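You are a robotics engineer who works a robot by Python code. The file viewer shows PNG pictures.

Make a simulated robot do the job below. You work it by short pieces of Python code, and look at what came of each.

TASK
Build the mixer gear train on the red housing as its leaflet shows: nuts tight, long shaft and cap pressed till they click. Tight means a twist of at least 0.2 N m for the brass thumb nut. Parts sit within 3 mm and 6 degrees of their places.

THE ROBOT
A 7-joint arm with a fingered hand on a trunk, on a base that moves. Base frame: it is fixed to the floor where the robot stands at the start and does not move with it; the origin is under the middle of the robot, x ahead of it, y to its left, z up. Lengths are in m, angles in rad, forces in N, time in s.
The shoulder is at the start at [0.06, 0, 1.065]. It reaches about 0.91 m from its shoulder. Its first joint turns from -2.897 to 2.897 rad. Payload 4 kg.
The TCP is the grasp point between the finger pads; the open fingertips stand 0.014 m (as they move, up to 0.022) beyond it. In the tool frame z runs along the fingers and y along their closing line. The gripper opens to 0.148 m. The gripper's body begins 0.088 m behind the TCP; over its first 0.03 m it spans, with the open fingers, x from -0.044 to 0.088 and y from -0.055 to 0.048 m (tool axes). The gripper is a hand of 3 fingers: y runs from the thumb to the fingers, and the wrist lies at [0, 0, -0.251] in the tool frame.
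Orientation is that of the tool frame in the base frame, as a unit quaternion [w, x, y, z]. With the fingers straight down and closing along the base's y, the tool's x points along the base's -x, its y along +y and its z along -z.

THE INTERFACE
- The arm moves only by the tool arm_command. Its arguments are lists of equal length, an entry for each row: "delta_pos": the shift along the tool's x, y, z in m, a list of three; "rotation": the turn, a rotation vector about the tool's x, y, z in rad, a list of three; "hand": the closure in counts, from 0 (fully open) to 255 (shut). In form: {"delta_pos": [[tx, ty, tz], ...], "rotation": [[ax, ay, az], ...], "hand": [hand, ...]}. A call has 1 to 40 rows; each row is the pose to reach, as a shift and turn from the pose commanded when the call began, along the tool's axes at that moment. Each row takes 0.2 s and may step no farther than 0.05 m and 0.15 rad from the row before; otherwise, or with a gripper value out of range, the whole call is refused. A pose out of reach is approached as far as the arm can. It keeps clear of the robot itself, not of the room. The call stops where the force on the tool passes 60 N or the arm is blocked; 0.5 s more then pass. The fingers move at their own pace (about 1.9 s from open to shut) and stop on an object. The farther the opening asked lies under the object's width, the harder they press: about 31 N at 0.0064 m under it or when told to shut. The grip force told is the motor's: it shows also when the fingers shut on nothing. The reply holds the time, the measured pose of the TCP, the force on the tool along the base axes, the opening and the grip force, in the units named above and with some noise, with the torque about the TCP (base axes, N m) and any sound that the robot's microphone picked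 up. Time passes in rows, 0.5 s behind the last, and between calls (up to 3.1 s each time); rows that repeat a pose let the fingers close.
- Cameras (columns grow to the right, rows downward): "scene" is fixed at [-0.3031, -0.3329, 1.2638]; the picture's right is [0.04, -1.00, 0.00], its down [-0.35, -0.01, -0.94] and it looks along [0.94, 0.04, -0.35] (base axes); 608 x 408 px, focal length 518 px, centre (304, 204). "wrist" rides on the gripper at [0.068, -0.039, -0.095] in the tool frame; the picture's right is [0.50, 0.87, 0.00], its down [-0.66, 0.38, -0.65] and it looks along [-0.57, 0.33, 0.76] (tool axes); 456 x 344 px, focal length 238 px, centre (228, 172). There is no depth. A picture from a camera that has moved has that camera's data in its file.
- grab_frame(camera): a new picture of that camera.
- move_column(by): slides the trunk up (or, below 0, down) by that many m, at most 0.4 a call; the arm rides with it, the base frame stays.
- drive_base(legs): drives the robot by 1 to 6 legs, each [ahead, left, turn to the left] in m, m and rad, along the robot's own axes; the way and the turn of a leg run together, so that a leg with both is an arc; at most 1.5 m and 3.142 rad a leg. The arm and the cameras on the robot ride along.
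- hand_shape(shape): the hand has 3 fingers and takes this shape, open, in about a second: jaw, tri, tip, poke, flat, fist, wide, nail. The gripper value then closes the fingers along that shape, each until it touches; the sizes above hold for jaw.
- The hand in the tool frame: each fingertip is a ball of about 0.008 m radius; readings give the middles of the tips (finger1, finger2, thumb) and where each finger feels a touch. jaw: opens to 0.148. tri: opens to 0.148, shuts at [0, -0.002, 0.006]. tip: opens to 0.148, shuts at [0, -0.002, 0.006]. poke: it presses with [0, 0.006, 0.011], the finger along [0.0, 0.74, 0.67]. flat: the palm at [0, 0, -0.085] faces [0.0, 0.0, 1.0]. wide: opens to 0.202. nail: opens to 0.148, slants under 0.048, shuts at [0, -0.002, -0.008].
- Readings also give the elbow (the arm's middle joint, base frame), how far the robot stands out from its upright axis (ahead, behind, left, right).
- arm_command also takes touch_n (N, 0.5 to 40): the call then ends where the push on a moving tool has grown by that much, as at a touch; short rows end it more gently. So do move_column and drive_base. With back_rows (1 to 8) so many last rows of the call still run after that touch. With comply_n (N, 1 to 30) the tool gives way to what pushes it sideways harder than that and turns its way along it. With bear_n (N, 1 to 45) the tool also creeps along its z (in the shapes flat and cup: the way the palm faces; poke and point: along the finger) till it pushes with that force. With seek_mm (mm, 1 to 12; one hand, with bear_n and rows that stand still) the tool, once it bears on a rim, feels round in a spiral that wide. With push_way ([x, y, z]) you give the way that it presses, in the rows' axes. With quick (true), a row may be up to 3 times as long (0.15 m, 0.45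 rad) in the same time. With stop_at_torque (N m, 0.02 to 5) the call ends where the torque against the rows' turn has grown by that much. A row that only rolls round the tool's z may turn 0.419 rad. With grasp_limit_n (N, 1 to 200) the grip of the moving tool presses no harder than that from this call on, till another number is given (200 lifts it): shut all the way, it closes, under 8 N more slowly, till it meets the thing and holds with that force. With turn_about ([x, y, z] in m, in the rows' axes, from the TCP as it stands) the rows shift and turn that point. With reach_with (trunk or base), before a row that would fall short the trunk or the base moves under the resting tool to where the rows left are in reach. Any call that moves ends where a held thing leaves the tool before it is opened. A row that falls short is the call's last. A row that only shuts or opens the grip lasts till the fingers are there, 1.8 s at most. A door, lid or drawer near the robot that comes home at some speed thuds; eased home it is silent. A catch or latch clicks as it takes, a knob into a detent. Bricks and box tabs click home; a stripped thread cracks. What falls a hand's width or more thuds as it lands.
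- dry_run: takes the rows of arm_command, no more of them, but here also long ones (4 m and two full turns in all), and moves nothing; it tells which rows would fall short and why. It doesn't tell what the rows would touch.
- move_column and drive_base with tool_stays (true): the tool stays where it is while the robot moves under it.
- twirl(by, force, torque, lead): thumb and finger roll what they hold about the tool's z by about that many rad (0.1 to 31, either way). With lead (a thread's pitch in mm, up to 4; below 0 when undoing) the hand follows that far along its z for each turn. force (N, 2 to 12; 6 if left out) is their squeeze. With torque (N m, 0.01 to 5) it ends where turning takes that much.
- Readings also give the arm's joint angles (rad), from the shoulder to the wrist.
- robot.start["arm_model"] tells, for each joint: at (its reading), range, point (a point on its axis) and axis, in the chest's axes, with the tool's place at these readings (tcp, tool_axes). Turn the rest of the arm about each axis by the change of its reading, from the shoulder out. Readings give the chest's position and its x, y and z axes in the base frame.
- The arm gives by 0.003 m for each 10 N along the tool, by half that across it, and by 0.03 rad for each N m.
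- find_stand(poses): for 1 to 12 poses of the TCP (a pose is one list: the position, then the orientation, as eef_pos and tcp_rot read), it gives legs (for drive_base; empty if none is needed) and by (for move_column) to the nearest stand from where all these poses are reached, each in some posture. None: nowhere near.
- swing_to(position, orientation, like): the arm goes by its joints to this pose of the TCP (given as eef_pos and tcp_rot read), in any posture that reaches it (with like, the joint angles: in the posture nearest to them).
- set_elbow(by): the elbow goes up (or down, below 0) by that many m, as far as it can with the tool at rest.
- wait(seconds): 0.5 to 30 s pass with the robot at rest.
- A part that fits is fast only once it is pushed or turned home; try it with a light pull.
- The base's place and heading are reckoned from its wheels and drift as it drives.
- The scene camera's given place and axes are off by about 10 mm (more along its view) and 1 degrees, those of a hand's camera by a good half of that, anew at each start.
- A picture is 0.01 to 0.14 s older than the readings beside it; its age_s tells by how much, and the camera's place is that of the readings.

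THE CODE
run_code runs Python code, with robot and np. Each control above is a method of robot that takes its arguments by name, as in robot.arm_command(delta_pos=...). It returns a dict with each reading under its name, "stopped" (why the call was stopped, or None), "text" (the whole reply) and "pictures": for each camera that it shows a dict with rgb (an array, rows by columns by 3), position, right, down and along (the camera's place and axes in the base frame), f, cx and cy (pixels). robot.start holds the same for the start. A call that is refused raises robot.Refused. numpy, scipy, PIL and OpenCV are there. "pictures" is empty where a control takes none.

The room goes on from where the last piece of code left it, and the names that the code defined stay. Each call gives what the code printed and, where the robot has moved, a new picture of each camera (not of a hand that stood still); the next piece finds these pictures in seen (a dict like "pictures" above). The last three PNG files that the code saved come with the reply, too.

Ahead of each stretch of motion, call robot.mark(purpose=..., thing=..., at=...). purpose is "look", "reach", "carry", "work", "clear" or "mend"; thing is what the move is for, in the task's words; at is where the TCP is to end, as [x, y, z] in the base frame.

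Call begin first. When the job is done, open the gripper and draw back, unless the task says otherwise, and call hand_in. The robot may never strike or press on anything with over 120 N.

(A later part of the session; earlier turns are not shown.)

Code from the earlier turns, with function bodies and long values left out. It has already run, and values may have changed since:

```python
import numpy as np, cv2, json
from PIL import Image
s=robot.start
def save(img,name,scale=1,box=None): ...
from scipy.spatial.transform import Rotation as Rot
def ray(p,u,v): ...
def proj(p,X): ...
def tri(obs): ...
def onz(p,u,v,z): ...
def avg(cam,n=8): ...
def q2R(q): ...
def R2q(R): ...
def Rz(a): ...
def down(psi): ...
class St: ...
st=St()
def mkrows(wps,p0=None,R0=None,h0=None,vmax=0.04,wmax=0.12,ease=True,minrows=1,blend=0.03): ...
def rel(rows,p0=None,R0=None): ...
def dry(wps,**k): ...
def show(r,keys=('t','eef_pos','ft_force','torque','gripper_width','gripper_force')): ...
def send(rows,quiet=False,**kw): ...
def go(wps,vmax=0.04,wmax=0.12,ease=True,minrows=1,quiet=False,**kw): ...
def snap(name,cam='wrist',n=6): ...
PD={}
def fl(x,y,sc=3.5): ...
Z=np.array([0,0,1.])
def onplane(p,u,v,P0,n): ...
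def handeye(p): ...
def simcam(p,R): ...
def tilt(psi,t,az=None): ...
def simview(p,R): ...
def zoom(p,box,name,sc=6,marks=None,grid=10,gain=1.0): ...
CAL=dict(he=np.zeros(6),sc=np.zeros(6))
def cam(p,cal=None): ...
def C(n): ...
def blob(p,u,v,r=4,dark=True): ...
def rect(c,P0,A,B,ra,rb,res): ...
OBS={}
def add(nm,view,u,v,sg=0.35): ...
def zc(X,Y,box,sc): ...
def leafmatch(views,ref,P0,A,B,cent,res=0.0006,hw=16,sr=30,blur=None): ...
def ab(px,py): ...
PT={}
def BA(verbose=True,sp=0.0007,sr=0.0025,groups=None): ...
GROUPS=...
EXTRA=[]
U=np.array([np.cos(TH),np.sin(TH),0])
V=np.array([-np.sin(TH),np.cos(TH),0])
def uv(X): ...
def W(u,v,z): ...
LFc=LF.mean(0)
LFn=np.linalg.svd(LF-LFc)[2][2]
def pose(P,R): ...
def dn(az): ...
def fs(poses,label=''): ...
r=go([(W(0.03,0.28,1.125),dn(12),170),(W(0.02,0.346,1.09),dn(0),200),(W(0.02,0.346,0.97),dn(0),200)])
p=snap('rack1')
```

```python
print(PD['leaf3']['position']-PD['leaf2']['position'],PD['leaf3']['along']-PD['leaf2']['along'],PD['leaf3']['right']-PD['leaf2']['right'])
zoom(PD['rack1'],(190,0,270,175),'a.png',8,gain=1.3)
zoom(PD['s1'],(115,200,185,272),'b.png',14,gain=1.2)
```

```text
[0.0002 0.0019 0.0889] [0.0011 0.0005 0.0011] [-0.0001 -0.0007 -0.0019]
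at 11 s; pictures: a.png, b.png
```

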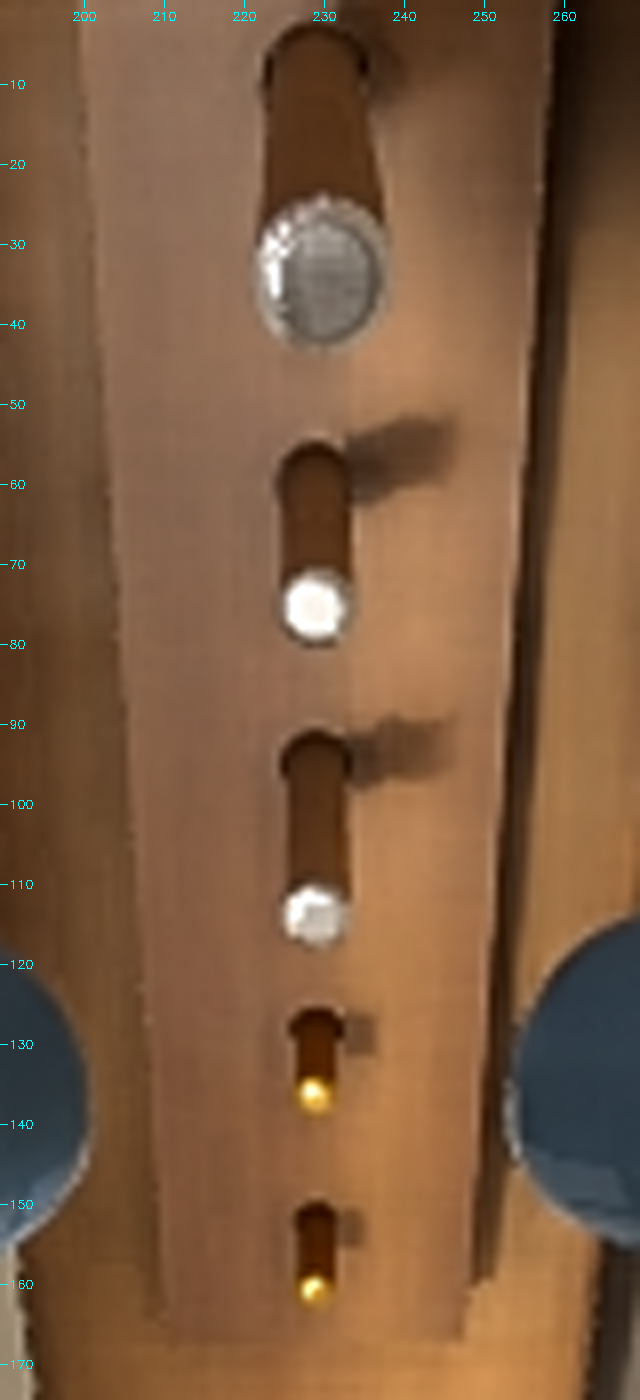

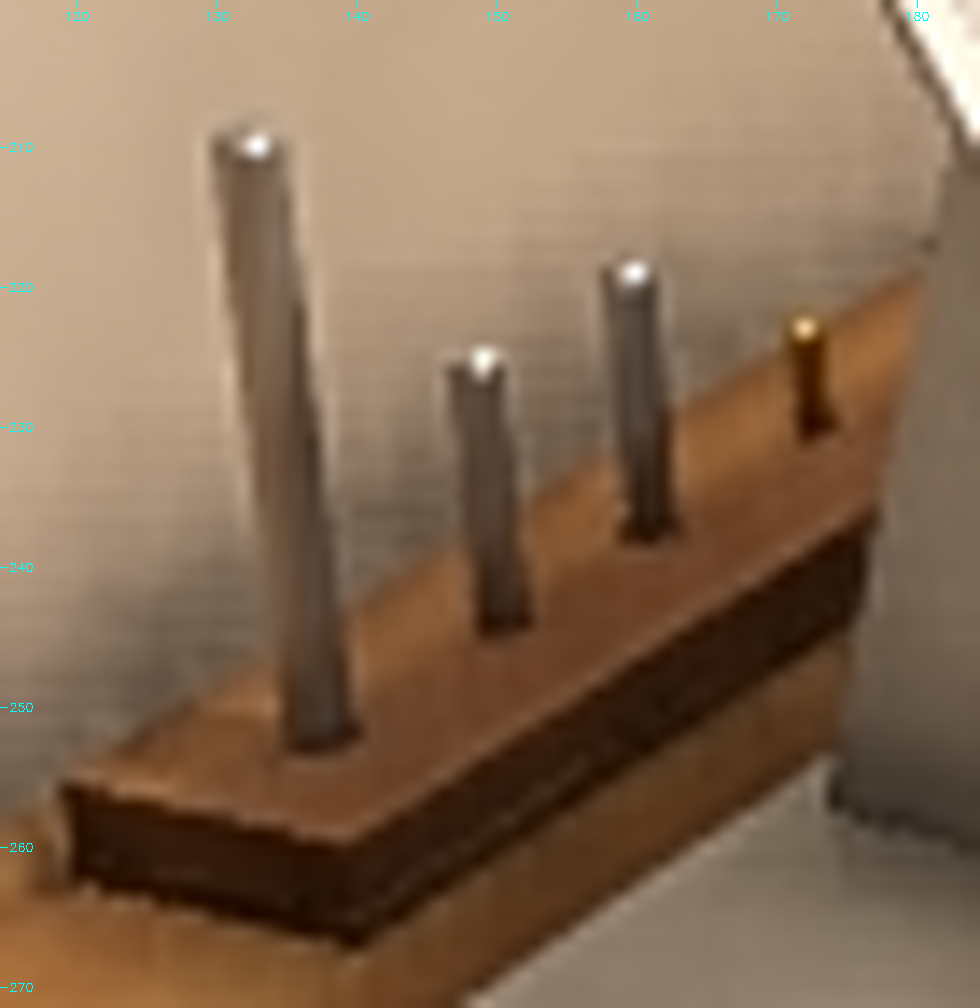

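```python
E=[];Cp=[]
for i in range(6):
    r=robot.wait(seconds=0.5);q=robot.grab_frame(camera='wrist')['pictures']['wrist']
    E.append(r['eef_pos']);Cp.append(q['position']);print(r['t'],r['eef_pos'],q['position'],q['along'],r['tcp_rot'],r['joint angles'],r['ft_force'])
print(np.std(E,0),np.std(Cp,0),np.mean(E,0),np.mean(Cp,0),PD['rack1']['position'],st.p)
```

```text
11.3 [0.6345, 0.0225, 0.9681] [0.5634 0.0506 1.0627] [ 0.6117 -0.23   -0.757 ] [0.001, 0.427, 0.904, -0.001] [-0.476, 1.0, -0.827, 1.243, 0.726, 1.197, -1.058] [0.6, -0.6, -0.7]
11.8 [0.6345, 0.0225, 0.9683] [0.5634 0.0506 1.0628] [ 0.6117 -0.23   -0.7569] [0.001, 0.427, 0.904, -0.001] [-0.476, 1.0, -0.827, 1.243, 0.726, 1.197, -1.058] [0.2, -0.7, -0.5]
12.3 [0.6345, 0.0225, 0.9682] [0.5634 0.0506 1.0628] [ 0.6117 -0.2299 -0.7569] [0.001, 0.427, 0.904, -0.001] [-0.476, 1.0, -0.827, 1.243, 0.726, 1.197, -1.058] [-0.3, 0.3, 0.0]
12.8 [0.6345, 0.0225, 0.9683] [0.5634 0.0506 1.0628] [ 0.6117 -0.23   -0.7569] [0.001, 0.427, 0.904, -0.001] [-0.476, 1.0, -0.827, 1.243, 0.726, 1.197, -1.058] [0.8, -0.3, -1.2]
13.3 [0.6345, 0.0225, 0.9682] [0.5634 0.0506 1.0628] [ 0.6117 -0.2299 -0.7569] [0.001, 0.427, 0.904, -0.001] [-0.476, 1.0, -0.827, 1.243, 0.726, 1.197, -1.058] [0.7, -1.3, -0.1]
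13.8 [0.6345, 0.0225, 0.9682] [0.5634 0.0506 1.0628] [ 0.6117 -0.23   -0.7569] [0.001, 0.427, 0.904, -0.001] [-0.476, 1.0, -0.827, 1.243, 0.726, 1.197, -1.058] [-0.7, -0.6, -0.9]
[0.     0.     0.0001] [0. 0. 0.] [0.6345 0.0225 0.9682] [0.5634 0.0506 1.0628] [0.5629 0.0508 1.063 ] [0.6353 0.0206 0.97  ]
at 14 s; pictures: scene, wrist
```

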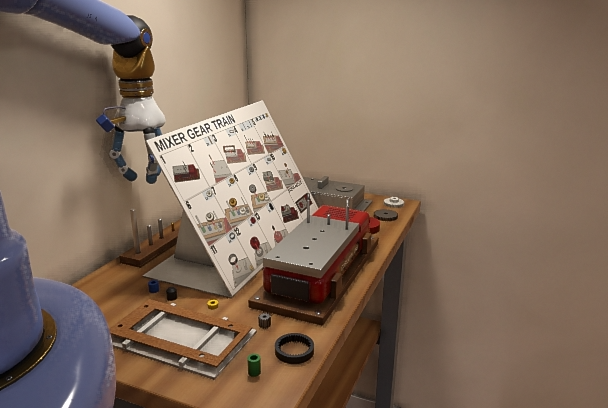

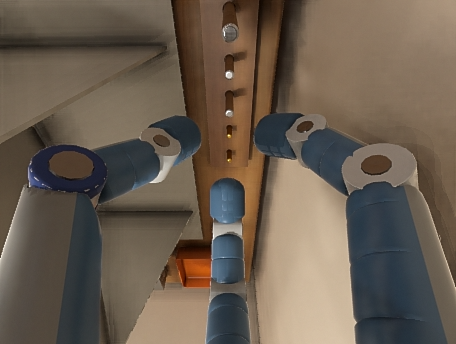

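```python
BLc=onplane(C('s1'),*zc(716,1470,(130,85),7),LFc,LFn);up=V*0.5+Z*0.866
# add leaf3 to existing leaflet points by patch matching against their reference views
def addview_plane(view,names,A,B,res=0.0006,hw=16,sr=12,bl=1.6,thr=0.88,sg=0.35,refs=('leaf1','leaf2')):
    n=0
    for k in names:
        ref=[v for v in refs if v in OBS[k]]
        if not ref or k not in PT: continue
        ref=ref[0];P=onplane(C(ref),*OBS[k][ref][:2],PT[k],np.cross(A,B))
        a=(hw+.0)*res;b=(hw+sr)*res
        T=rect(C(ref),P,A,B,(-a,a+res/2),(-a-res/2,a),res)[0].mean(2);I,_,q=rect(C(view),P,A,B,(-b,b+res/2),(-b-res/2,b),res)
        if q.min()<0 or q[...,0].max()>I.shape[1]*100 : continue
        m=cv2.matchTemplate(cv2.GaussianBlur(I.mean(2),(0,0),1.0),cv2.GaussianBlur(T,(0,0),bl),cv2.TM_CCOEFF_NORMED);j,i=np.unravel_index(m.argmax(),m.shape)
        if m.max()<thr or min(j,i)==0 or max(j,i)>=2*sr: continue
        dx=.5*(m[j,i-1]-m[j,i+1])/(m[j,i-1]-2*m[j,i]+m[j,i+1]);dy=.5*(m[j-1,i]-m[j+1,i])/(m[j-1,i]-2*m[j,i]+m[j+1,i])
        add(k,view,*proj(C(view),P+A*(i+dx-sr)*res-B*(j+dy-sr)*res),sg);n+=1
    return n
print(addview_plane('leaf3',[k for k in OBS if k.startswith('lf')],U,up))
for k,a,b in [('longtop',(322,277),(249,139)),('s1top',(316,607),(476,362)),('s2top',(316,914),(629,272)),('d1top',(316,1096),(805,326)),('d2top',(316,1290),None),
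              ('longb',(316,72),(320,737)),('s1b',(313,480),(503,622)),('s2b',(315,768),(650,528)),('d1b',(317,1031),(815,425)),('d2b',(316,1222),None)]:
    add(k,'rack1',*zc(*a,(190,0),8),0.4 if 'top' in k else 0.7)
    if b: add(k,'s1',*zc(*b,(115,200),14),0.4 if 'top' in k else 0.6)
GROUPS+= [['longb','s1b','s2b','d1b'],['s1top','s2top']]
for k in OBS:
    if k.startswith('lf'):
        for v in OBS[k]: OBS[k][v]=OBS[k][v][:2]+(0.15,)
sd=BA()
for k in ['longtop','longb','s1top','s1b','s2top','s2b','d1top','d1b','holeL','dowA','dowB']: print(k,PT[k],uv(PT[k]),sd[k]*1e3)
print(uv(onz(C('rack1'),*OBS['d2top']['rack1'][:2],PT['d1top'][2])),uv(onz(C('rack1'),*OBS['d2b']['rack1'][:2],PT['d1b'][2])))
print(C('leaf3')['position']-C('leaf2')['position'])
```

```text
27
cost 26.546251719702855 he mm [-1.0545  0.5951  4.2235] deg [-0.5502 -0.05    0.2755] sd [1.9667 2.3538 2.1881] [0.1526 0.146  0.1682]
sc mm [-8.1545 -9.7462 -8.8456] deg [-0.5083 -0.0101 -0.3507] sd [2.879  3.2479 2.3104]
leaf1 27 med 0.05 [] [-0.07 -0.53 -0.84 -0.08  0.1   0.  ]
leaf2 28 med 0.04 [] [-0.11  0.87  0.96  0.07 -0.08  0.01]
leaf3 27 med 0.05 [] [ 0.09 -0.24 -0.17  0.02  0.02  0.02]
rack1 8 med 0.05 [] [ 0.02 -0.04 -0.04 -0.    0.01  0.02]
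s1 59 med 0.07 [] 
w0 55 med 0.09 [] [ 0.07 -0.11 -0.   -0.03 -0.08 -0.05]
longtop [0.5943 0.0393 0.9089] [-0.025   0.3491  0.9089] [1.5478 1.8163 3.3765]
longb [0.5932 0.0397 0.8192] [-0.0261  0.3491  0.8192] [1.5958 1.9775 3.5234]
s1top [0.6315 0.0253 0.8604] [0.0148 0.3491 0.8604] [1.6875 1.8118 3.4558]
s1b [0.631  0.0253 0.8192] [0.0143 0.3489 0.8192] [1.7461 1.9333 3.5249]
s2top [0.6641 0.0131 0.8604] [0.0496 0.3491 0.8604] [1.8664 1.7727 3.457 ]
s2b [0.6645 0.0132 0.8192] [0.0499 0.3494 0.8192] [1.9194 1.911  3.5257]
d1top [ 0.7017 -0.0008  0.8365] [0.0897 0.3494 0.8365] [2.1315 1.7749 3.6185]
d1b [ 0.702  -0.0006  0.8192] [0.0899 0.3497 0.8192] [2.1385 1.8928 3.5262]
holeL [ 0.4954 -0.2958  0.8857] [0.0004 0.0006 0.8857] [2.0296 1.6423 3.4084]
dowA [ 0.458  -0.25    0.8857] [-0.0508  0.0303  0.8857] [1.6574 1.5633 3.3983]
dowB [ 0.437  -0.306   0.8857] [-0.0507 -0.0294  0.8857] [1.8585 1.7171 3.4081]
[0.1243 0.3494 0.8365] [0.1244 0.3495 0.8192]
[0.0004 0.0008 0.0878]
at 14 s; pictures: none, as the robot has not moved
```

```python
TC0=np.array([0.068,-0.039,-0.095])
RC=Rot.from_matrix([handeye(PD[n])[1] for n in ['w0','leaf1','leaf2','leaf3','rack1']]).mean().as_matrix()
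print(RC)
def toolcam(cal=None,rgb=None):
    e=(cal or CAL)['he'];Rc=RC@Rot.from_rotvec(e[3:]).as_matrix()
    return dict(position=TC0+RC@e[:3],right=Rc[:,0],down=Rc[:,1],along=Rc[:,2],f=237.5,cx=227.5,cy=171.5,rgb=rgb)
def circ(Cn,r,A=np.array([1.,0,0]),B=np.array([0,1.,0]),n=48):
    t=np.linspace(0,2*np.pi,n);return np.asarray(Cn)+r*(np.cos(t)[:,None]*A+np.sin(t)[:,None]*B)
def sph(c,P,r):
    d=np.asarray(P)-c['position'];D=np.linalg.norm(d);d/=D;A=np.cross(d,[0.3,0.2,1]);A/=np.linalg.norm(A);B=np.cross(d,A)
    return proj(c,circ(c['position']+d*(D-r*r/D),r*np.sqrt(1-r*r/D/D),A,B))
tc=toolcam()
zoom(PD['rack1'],(130,90,330,250),'a.png',7,marks=[sph(tc,P,r) for P in PD['rack1']['tips'] for r in (0.008,0.0105)]+[proj(tc,[0,0,0.006])],gain=1.5)
zoom(PD['leaf3'],(0,20,456,290),'b.png',3,marks=[sph(tc,P,r) for P in PD['leaf3']['tips'] for r in (0.008,0.0105)],gain=1.3,grid=20)
```

```text
[[ 0.5    -0.6562 -0.5652]
 [ 0.866   0.3789  0.3262]
 [ 0.0001 -0.6526  0.7577]]
at 14 s; pictures: a.png, b.png
```

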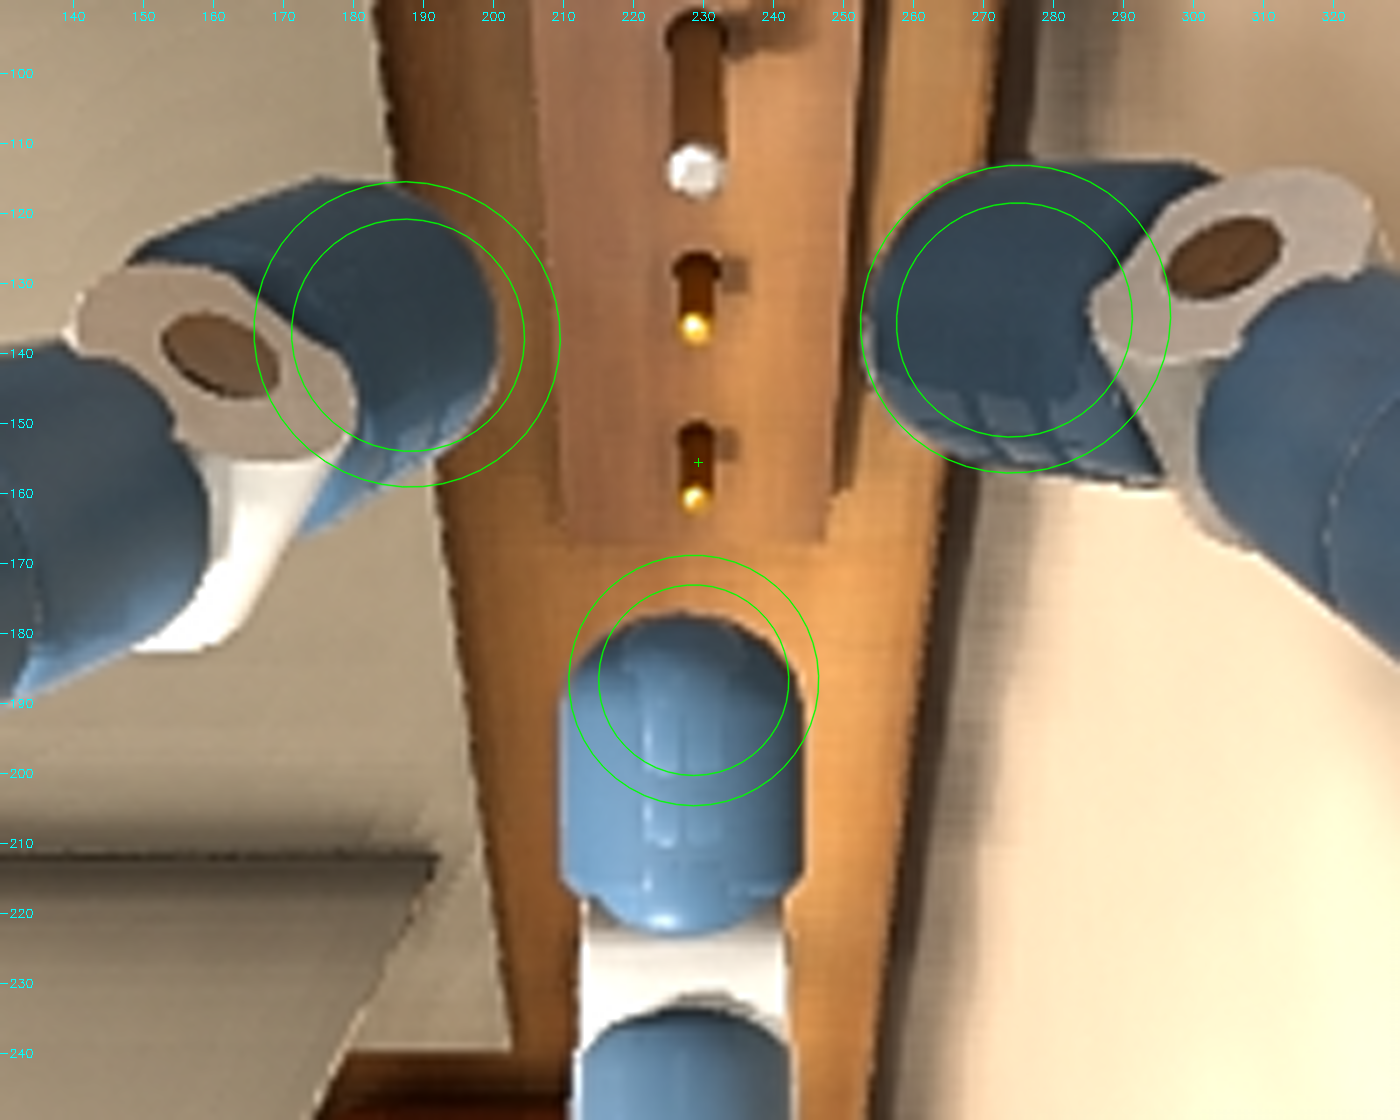

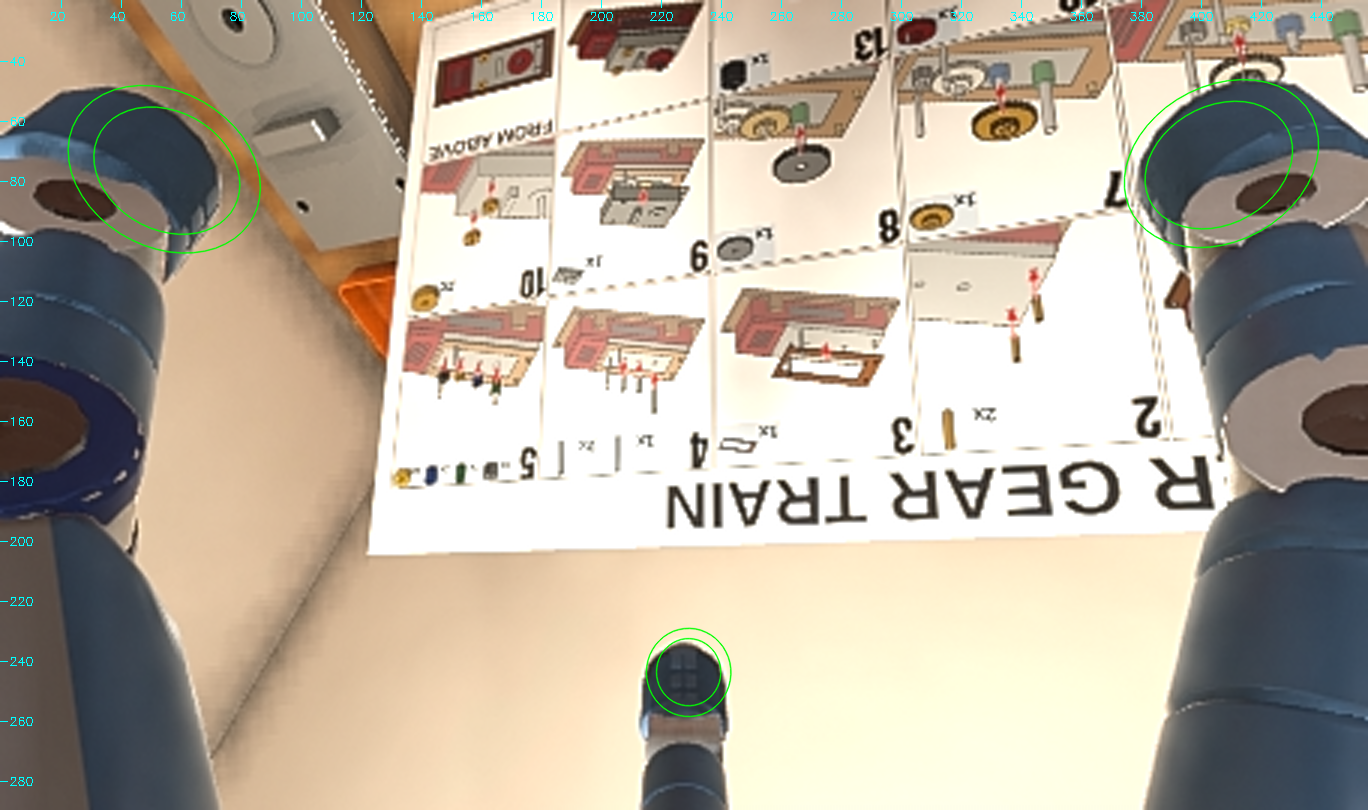

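```python
def tcp_of(p):
    """fused TCP pose for a wrist snapshot (camera pose incl. adjustment)"""
    c=cam(p);t=toolcam();Rc=np.stack([c['right'],c['down'],c['along']],1);Rt=np.stack([t['right'],t['down'],t['along']],1)
    R=Rc@Rt.T;return c['position']-R@t['position'],R
ims=[]
for sv,wv,box,sc in [('s0','w0',(190,130,380,245),5),('s1','leaf1',(240,125,350,190),8),('s2','rack1',(90,130,200,195),8)]:
    p=PD[wv];P,R=tcp_of(p);print(P,p['eef'],P-p['eef'])
    P=(P+p['eef'])/2
    im=zoom(PD[sv],box,None,sc,marks=[sph(C(sv),P+R@np.array(t),0.008) for t in p['tips']],gain=1.3);ims.append(im)
Image.fromarray(ims[0]).save('a.png');Image.fromarray(np.vstack(ims[1:])).save('b.png')
```

```text
[ 0.1804 -0.2696  1.0999] [ 0.1788 -0.2695  1.1021] [ 0.0016 -0.0001 -0.0022]
[ 0.5933 -0.2723  1.0136] [ 0.594  -0.2714  1.0151] [-0.0007 -0.0009 -0.0015]
[0.6363 0.023  0.968 ] [0.634  0.0227 0.9683] [ 0.0023  0.0003 -0.0003]
at 14 s; pictures: a.png, b.png
```

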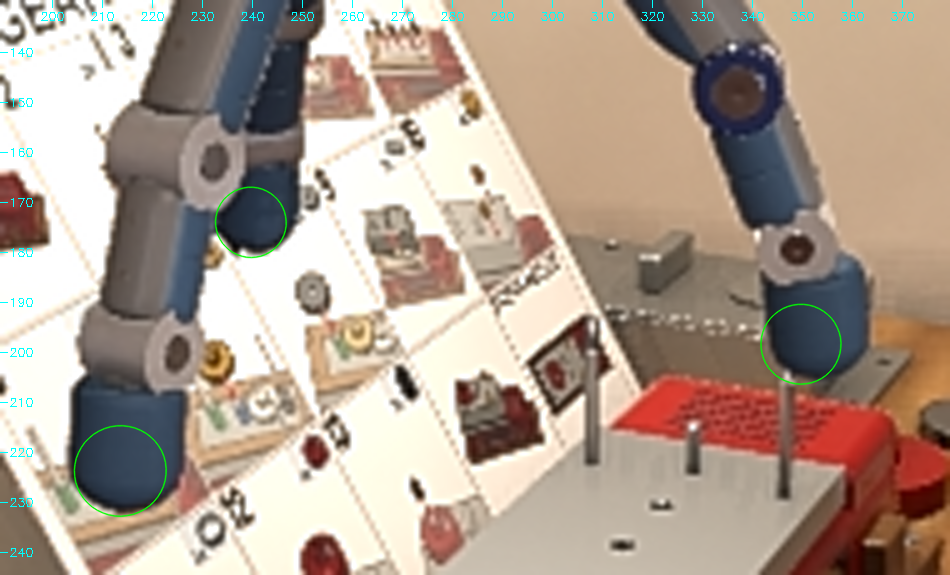

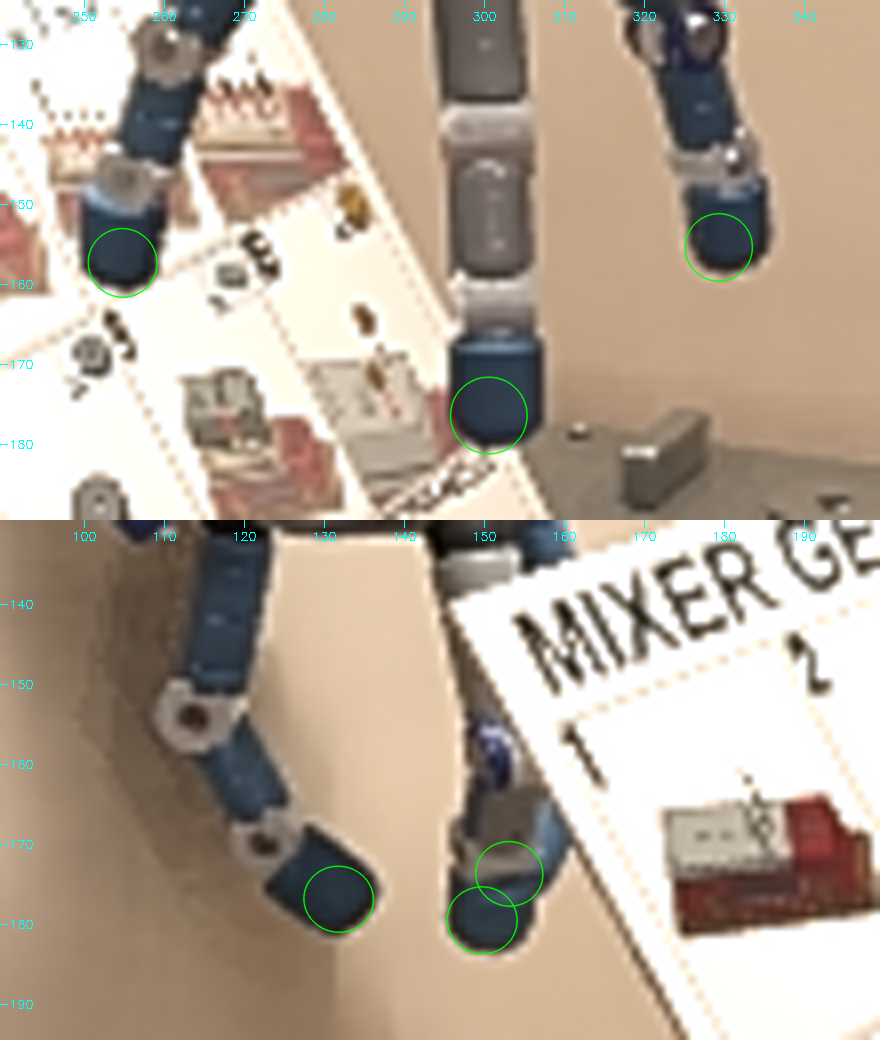

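```python
D2=onz(C('rack1'),*OBS['d2top']['rack1'][:2],PT['d1top'][2])+V*0.0009
def lean(R,t,azb):
    a=np.radians(azb-20.6);return Rot.from_rotvec(np.array([np.sin(a),-np.cos(a),0])*np.radians(t)).as_matrix()@R
for t in [1,2,3,4,5]:
    R=lean(dn(0),t,19);print(t);r=robot.dry_run(**rel(mkrows([(D2+Z*0.04,R,210),(D2+Z*0.001,R,210)])));print(r['text'].split('\n')[0][:150])
AM=s['arm_model'];print(np.linalg.norm(np.array(AM['point'][3])-AM['point'][1]),np.linalg.norm(np.array(AM['point'][5])-AM['point'][3]))
def fk(q,chest):
    pts=[np.array(p,float) for p in AM['point']]+[np.array(AM['tcp'])];ax=[np.array(a,float) for a in AM['axis']];T=np.array(AM['tool_axes']).T
    for i in range(7):
        R=Rot.from_rotvec(ax[i]/np.linalg.norm(ax[i])*(q[i]-AM['at'][i])).as_matrix()
        for j in range(i+1,8): pts[j]=pts[i]+R@(pts[j]-pts[i])
        for j in range(i+1,7): ax[j]=R@ax[j]
        T=R@T
    return np.array(pts)+chest,T
P,T=fk(st.last['joint angles'],np.array(st.last['chest position']));print(P,st.last['eef_pos'])
for q4 in [0.035,0.2,0.3,0.4,0.5,0.6,0.7,0.8]:
    P,T=fk([0,0,0,q4,0,0,0],np.zeros(3));print(q4,np.linalg.norm(P[5]-P[1]))
print(np.linalg.norm(D2+Z*0.252-[0.06,0,1.151]))
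zoom(PD['s2'],(0,0,220,200),'a.png',5)
```

```text
1
would fall short: row 5, 6 (row 5: the arm is stretched; short by 0.03 m and 0.0 rad; no clear posture reaches the last pose from here; it does with t
2
would fall short: row 6 (row 6: the arm is stretched; short by 0.015 m and 0.0 rad; no clear posture reaches the last pose from here; it does with the
3
every row is in reach
4
every row is in reach
5
every row is in reach
0.3385396136348005 0.32540107559748477
[[ 0.0603 -0.0007  0.9892]
 [ 0.0603 -0.0007  1.1511]
 [ 0.1357  0.0383  1.2059]
 [ 0.3357  0.1117  1.3128]
 [ 0.4437  0.0961  1.3005]
 [ 0.6346  0.0225  1.2202]
 [ 0.6346  0.0225  1.1502]
 [ 0.6346  0.0224  0.9695]] [0.634, 0.0227, 0.9683]
0.035 0.6610858927631976
0.2 0.6639013394743438
0.3 0.6634105516562739
0.4 0.6612622342207177
0.5 0.6574617632213211
0.6 0.6520186493465164
0.7 0.6449465144738787
0.8 0.6362630581153594
0.677399947390772
at 14 s; pictures: scene, wrist, a.png
```

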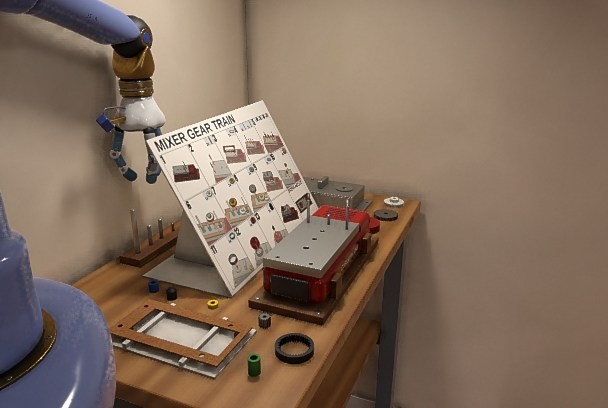

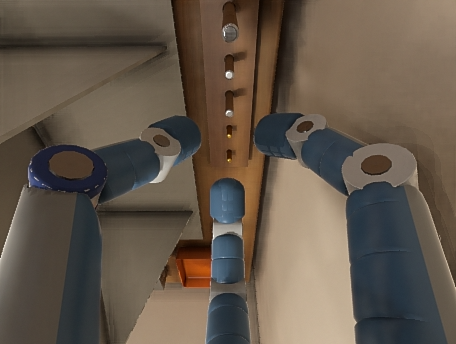

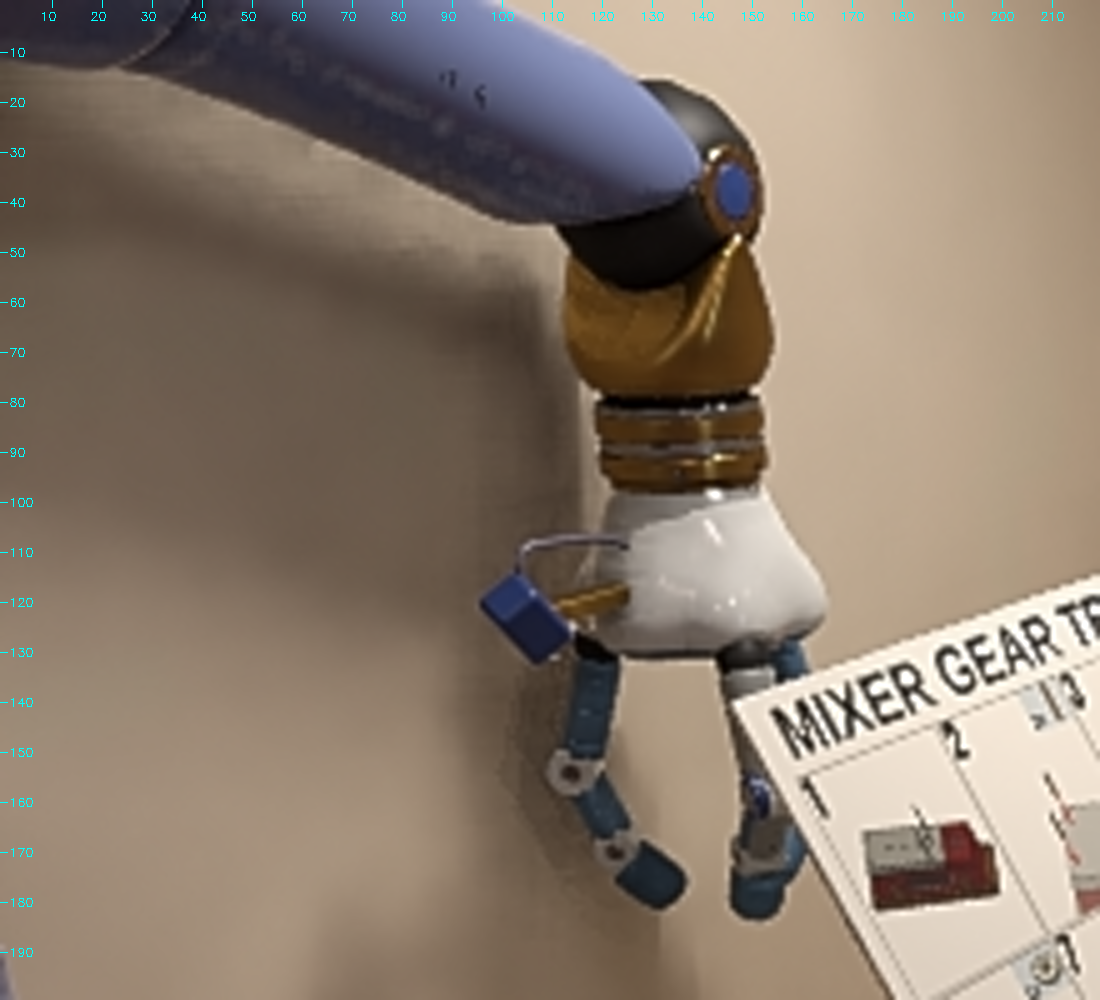

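```python
def sync(n):
    st.p=tcp_of(PD[n])[0]
sync('rack1')
RL=lean(dn(0),5,19)
robot.mark(purpose='reach',thing='brass dowel',at=(D2+Z*0.001).tolist())
r=go([(D2+Z*0.05-U*0.012,RL,210),(D2+Z*0.016,RL,210)],vmax=0.03)
print(r['fingertips'],'elbow',uv(r['elbow']),r['joint angles'],r['chest position'])
p=snap('rack2')
c=C('rack2')
zoom(p,(150,20,310,230),'a.png',6,marks=[proj(c,D2)]+[proj(c,PT[k]) for k in ['d1top','s2top','d1b']],gain=1.4)
```

```text
stopped: None | t=15.7 eef_pos=[0.7352, -0.0137, 0.8537] ft_force=[-0.2, -0.1, 0.2] torque=[0.0, -0.01, -0.03] gripper_width=0.0262 gripper_force=0.1
   > joints allow a turn about the tool's z of: [3.84, -2.094]
   cmd-meas mm [-0.7933  1.6205 -1.1533] rot deg [ 0.1185 -0.174  -0.1313]
[[0.0184, 0.011, 0.0059], [-0.0181, 0.0106, 0.0049], [0.0001, -0.0207, 0.0066]] elbow [-0.205   0.2661  1.1684] [-0.154, 1.447, -0.728, 0.534, 0.77, 1.215, -0.901] [0.0003, -0.0007, 1.151]
at 16 s; pictures: scene, wrist, a.png
```

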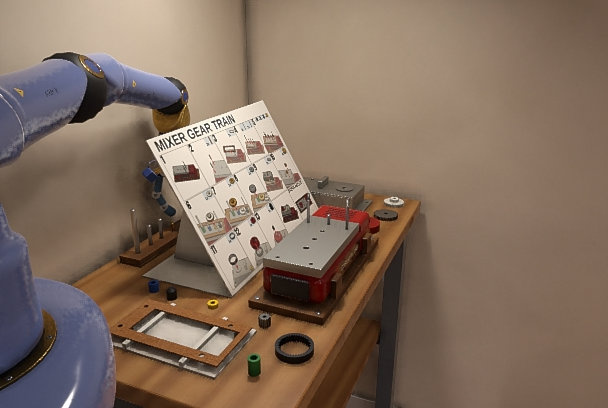

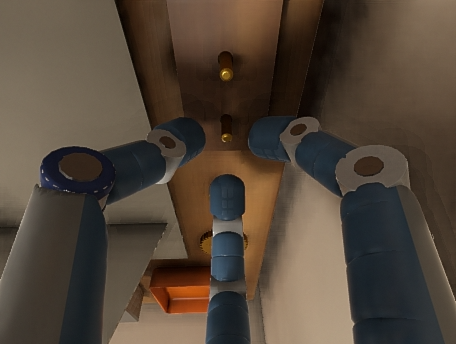

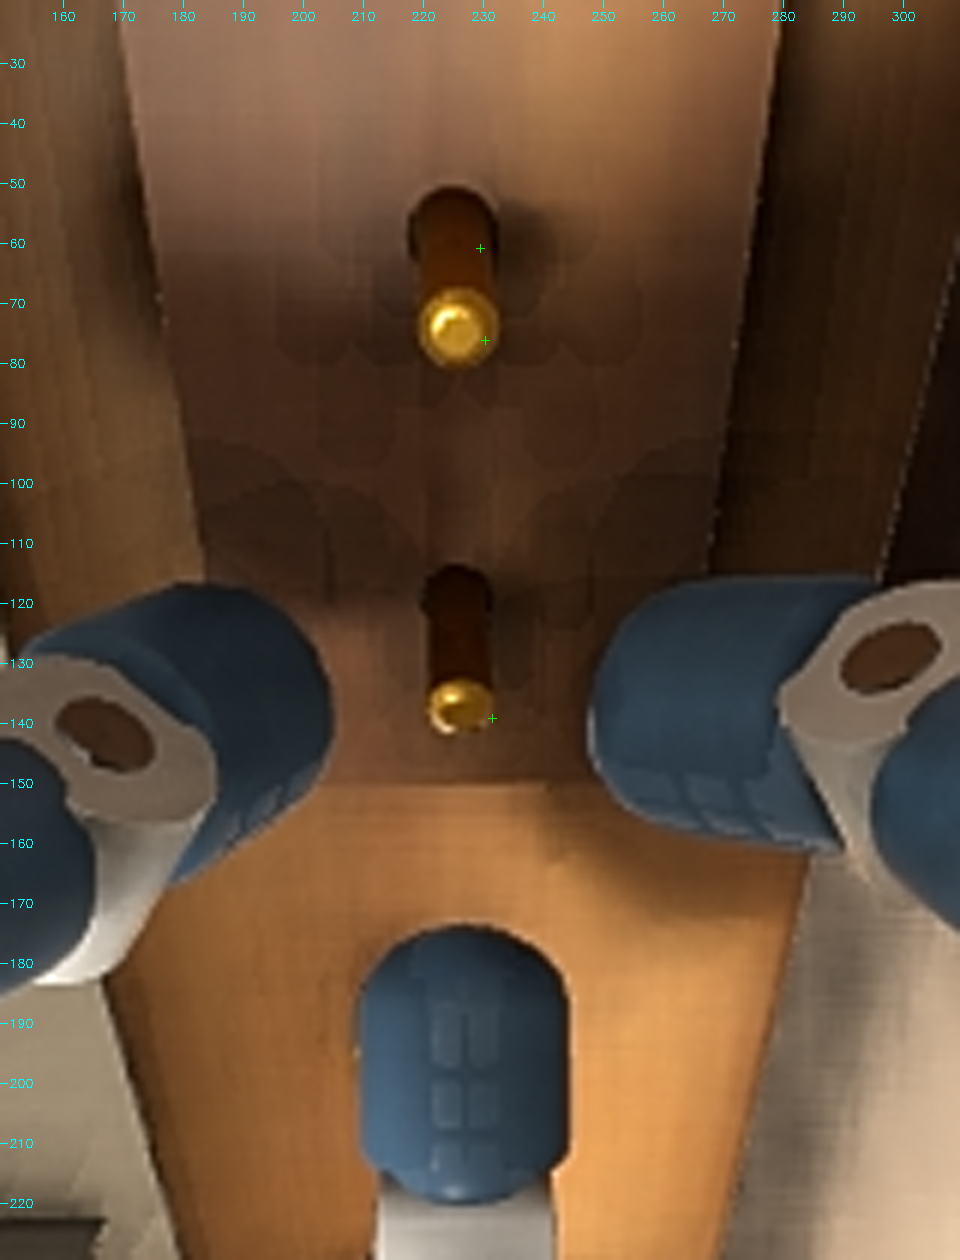

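```python
for k,a,sg in [('d1top',(458,328),.4),('d2top',(460,708),.4),('d1b',(453,229),.8),('d2b',(457,597),.8)]: add(k,'rack2',*zc(*a,(150,20),6),sg)
GROUPS[-2].append('d2b');GROUPS.append(['d1top','d2top'])
def ex_pose(cal,dp,X):
    out=[]
    for v,d in dp.items():
        p=PD[v];out.append((p['position']+d[:3]-p['R']@TC0-p['eef'])/0.001)
    t=toolcam(cal);a=np.array([-0.866,0.5,0])
    out.append([(proj(t,a*0.021+[0,0,0.004])[0]-226.9)/0.4,(proj(t,a*0.084+[0,0,0.002])[0]-227.3)/0.4])
    return np.concatenate(out)
EXTRA[:]=[ex_pose]
sd=BA(sp=0.001)
for k in ['d1top','d1b','d2top','d2b','holeL','dowA','dowB']: print(k,PT[k],uv(PT[k]),sd[k]*1e3)
P,R=tcp_of(PD['rack2']);print('tcp',uv(P),'dowel top in tool',R.T@(PT['d2top']-P))
c=C('rack2');print('gear',uv(onz(c,223,242,0.812)),uv(onz(c,200,242,0.81)))
```

```text
cost 35.15873991478881 he mm [ 0.4472 -0.0451  5.6804] deg [-0.5138 -0.0764  0.388 ] sd [0.377  2.2509 2.1351] [0.1419 0.133  0.1562]
sc mm [-10.3816  -9.4133  -9.4171] deg [-0.5874  0.0744 -0.2886] sd [1.8733 3.181  2.2417]
leaf1 27 med 0.05 [] [ 0.02 -0.64 -0.55 -0.06  0.12  0.  ]
leaf2 28 med 0.04 [] [-0.65  0.3   1.3   0.07 -0.08 -0.  ]
leaf3 27 med 0.05 [] [-0.42 -1.05  0.1   0.05  0.01  0.02]
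rack1 10 med 0.05 [] [-1.2  -0.41  0.11 -0.04  0.03 -0.02]
rack2 4 med 0.06 [] [-0.33  0.78  0.66  0.02 -0.01  0.01]
s1 59 med 0.07 [] 
w0 55 med 0.08 [] [-0.53 -0.12  0.94 -0.04 -0.05 -0.05]
d1top [ 0.7013 -0.0002  0.835 ] [0.0891 0.3498 0.835 ] [1.1528 0.6597 3.513 ]
d1b [0.7009 0.     0.8179] [0.0886 0.3498 0.8179] [1.1052 0.7358 3.4501]
d2top [ 0.7336 -0.0124  0.835 ] [0.1236 0.3497 0.835 ] [1.498  0.7523 3.5246]
d2b [ 0.7333 -0.0122  0.8179] [0.1233 0.3499 0.8179] [1.3609 0.8283 3.4528]
holeL [ 0.4939 -0.2949  0.8846] [-0.0013  0.001   0.8846] [1.428  0.9013 3.3007]
dowA [ 0.4567 -0.249   0.8846] [-0.0524  0.0308  0.8846] [0.956  0.8503 3.29  ]
dowB [ 0.4357 -0.3049  0.8846] [-0.0523 -0.0289  0.8846] [1.307  0.9461 3.3004]
tcp [0.1262 0.3493 0.853 ] dowel top in tool [ 0.0034 -0.002   0.0178]
gear [0.284  0.3457 0.812 ] [0.2863 0.3204 0.81  ]
at 16 s; pictures: none, as the robot has not moved
```

```python
def tipsinfo(r):
    T=np.array(r['fingertips']);print('   tips',T.tolist(),'mean mm',(T.mean(0)*1e3).round(1))
def grip(h,limit=None,n=1,**kw):
    if limit: kw['grasp_limit_n']=limit
    r=send([(st.p,st.R,h)]*n,**kw);tipsinfo(r);return r
sync('rack2')
G=W(0.1231,0.3496,0.836)
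r=go([(G,None,215)],vmax=0.006,touch_n=4)
if not r['stopped']:
    p=snap('rack3')
    r=grip(255,15)
    p=snap('g_d2')
    tc=toolcam()
    a=zoom(PD['rack3'],(170,90,290,230),None,6,gain=1.6,marks=[proj(tc,[0,0,0.001])]);b=zoom(p,(170,90,290,230),None,6,gain=1.6,marks=[proj(tc,[0,0,0.001])]);Image.fromarray(np.hstack([a,b])).save('a.png')
```

```text
stopped: None | t=17.0 eef_pos=[0.7311, -0.0116, 0.8388] ft_force=[-0.3, 0.4, -0.6] torque=[-0.01, 0.01, -0.03] gripper_width=0.0227 gripper_force=0.0
   > joints allow a turn about the tool's z of: [4.014, -2.094]
   cmd-meas mm [ 1.9636 -0.745  -2.8   ] rot deg [ 0.112  -0.1715  0.0211]
stopped: None | t=18.3 eef_pos=[0.7311, -0.0118, 0.8387] ft_force=[-0.2, -0.9, 0.2] torque=[0.01, 0.02, 0.0] gripper_width=0.0006 gripper_force=15.2
   > mean force: [0.02, -0.07, 0.07]
   > touch: [[0.0028, 0.0028, 0.0058], [-0.0025, 0.0036, 0.0049], [-0.0004, -0.0008, 0.0065]]
   > joints allow a turn about the tool's z of: [4.014, -2.094]
   cmd-meas mm [ 1.9636 -0.545  -2.7   ] rot deg [ 0.112  -0.1715  0.0211]
   tips [[0.0077, 0.0028, 0.0062], [-0.0079, 0.0055, 0.0059], [0.0004, -0.0075, 0.0058]] mean mm [0.1 0.3 6. ]
at 18 s; pictures: scene, wrist, a.png
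```

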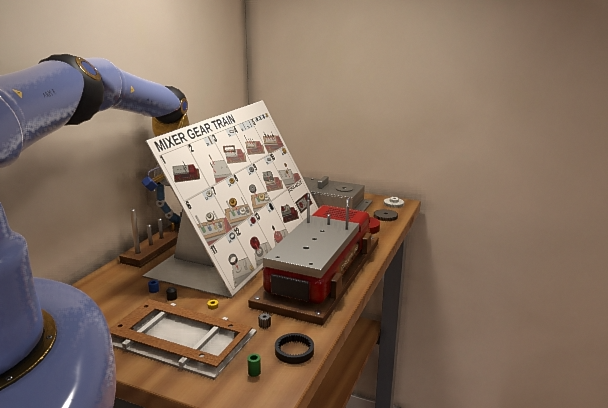

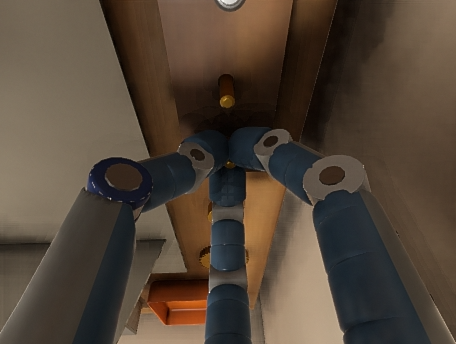

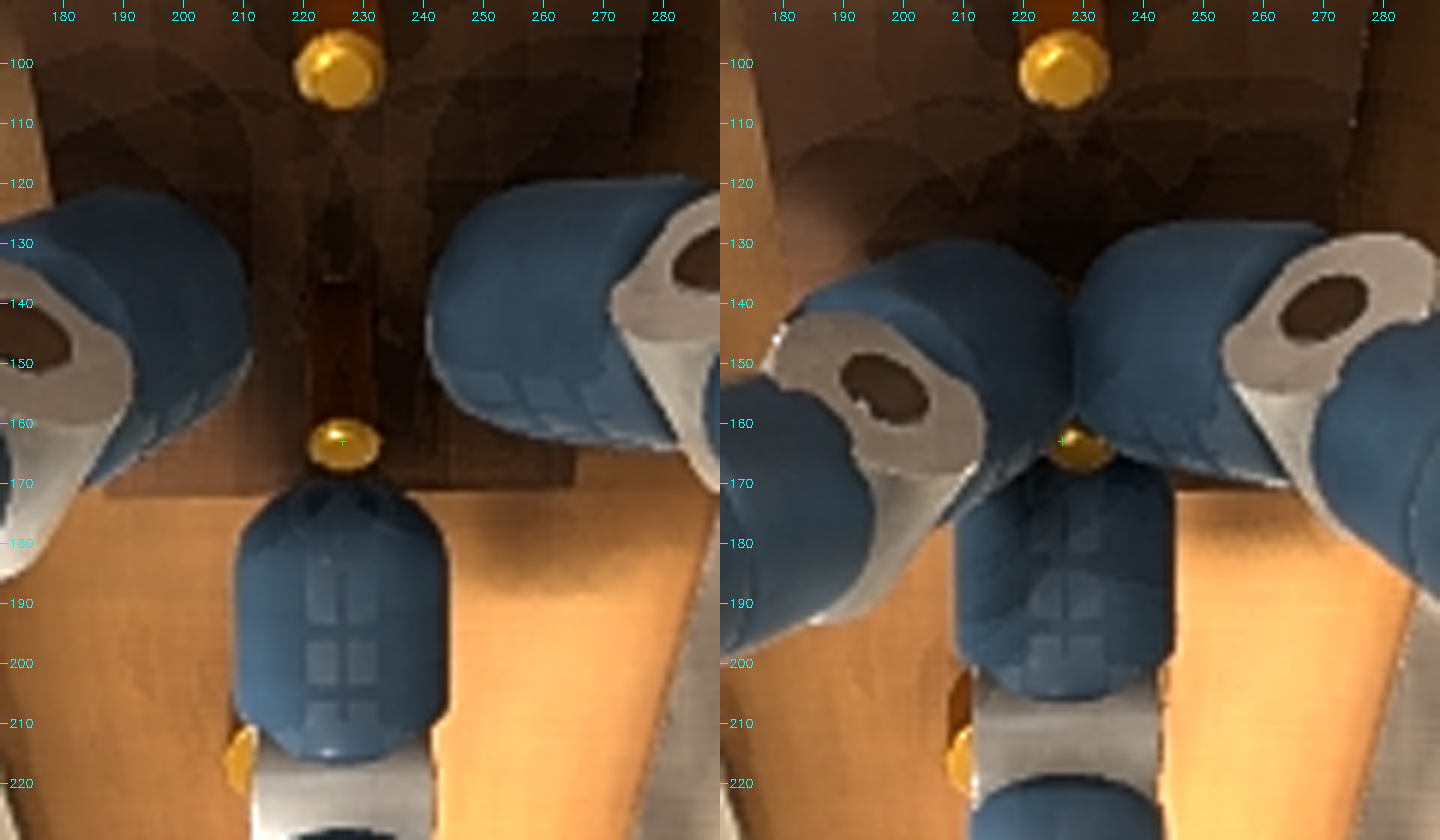

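```python
HB=PT['dowB'].copy()
robot.mark(purpose='carry',thing='brass dowel',at=(HB+Z*0.017).tolist())
a=mkrows([(st.p+Z*0.024,None,255)],vmax=0.008,ease=False)
b=mkrows([(W(0.10,0.348,0.93),None,255),(W(0.02,0.335,1.09),None),(W(0.0,0.27,1.13),None),(W(-0.02,0.17,1.10),None),(HB+Z*0.10,None),(HB+Z*0.062,None)],p0=a[-1][0])
print(robot.dry_run(**rel(a+b))['text'].split('\n')[0])
r=send(a+b);tipsinfo(r)
p=snap('pre_dB');PD['s3']=avg('scene',12)
c=C('pre_dB');P,R=tcp_of(p)
zoom(p,(150,60,310,200),'a.png',8,marks=[proj(c,PT[k]) for k in ['dowB']],gain=1.2)
q=proj(C('s3'),P);x,y=int(q[0]),int(q[1])
zoom(PD['s3'],(x-30,y-20,x+30,y+50),'b.png',16,marks=[proj(C('s3'),P+R@[0,0,z]) for z in (0,0.01,0.02,0.03)],gain=1.2)
```

```text
every row is in reach
stopped: None | t=23.4 eef_pos=[0.4359, -0.3046, 0.9487] ft_force=[-0.2, 0.3, 0.7] torque=[-0.01, -0.03, 0.01] gripper_width=0.0014 gripper_force=15.5
   > touch: [[0.0018, 0.0032, 0.0047], [-0.0037, 0.0039, 0.0048], [-0.0004, -0.0007, 0.0044]]
   > joints allow a turn about the tool's z of: [5.236, -2.443]
   cmd-meas mm [-0.2342 -0.3428 -2.0954] rot deg [ 0.015  -0.125  -0.1359]
   tips [[0.0063, 0.0041, 0.0055], [-0.0084, 0.005, 0.0048], [0.0, -0.005, 0.005]] mean mm [-0.7  1.4  5.1]
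at 23 s; pictures: scene, wrist, a.png, b.png
```

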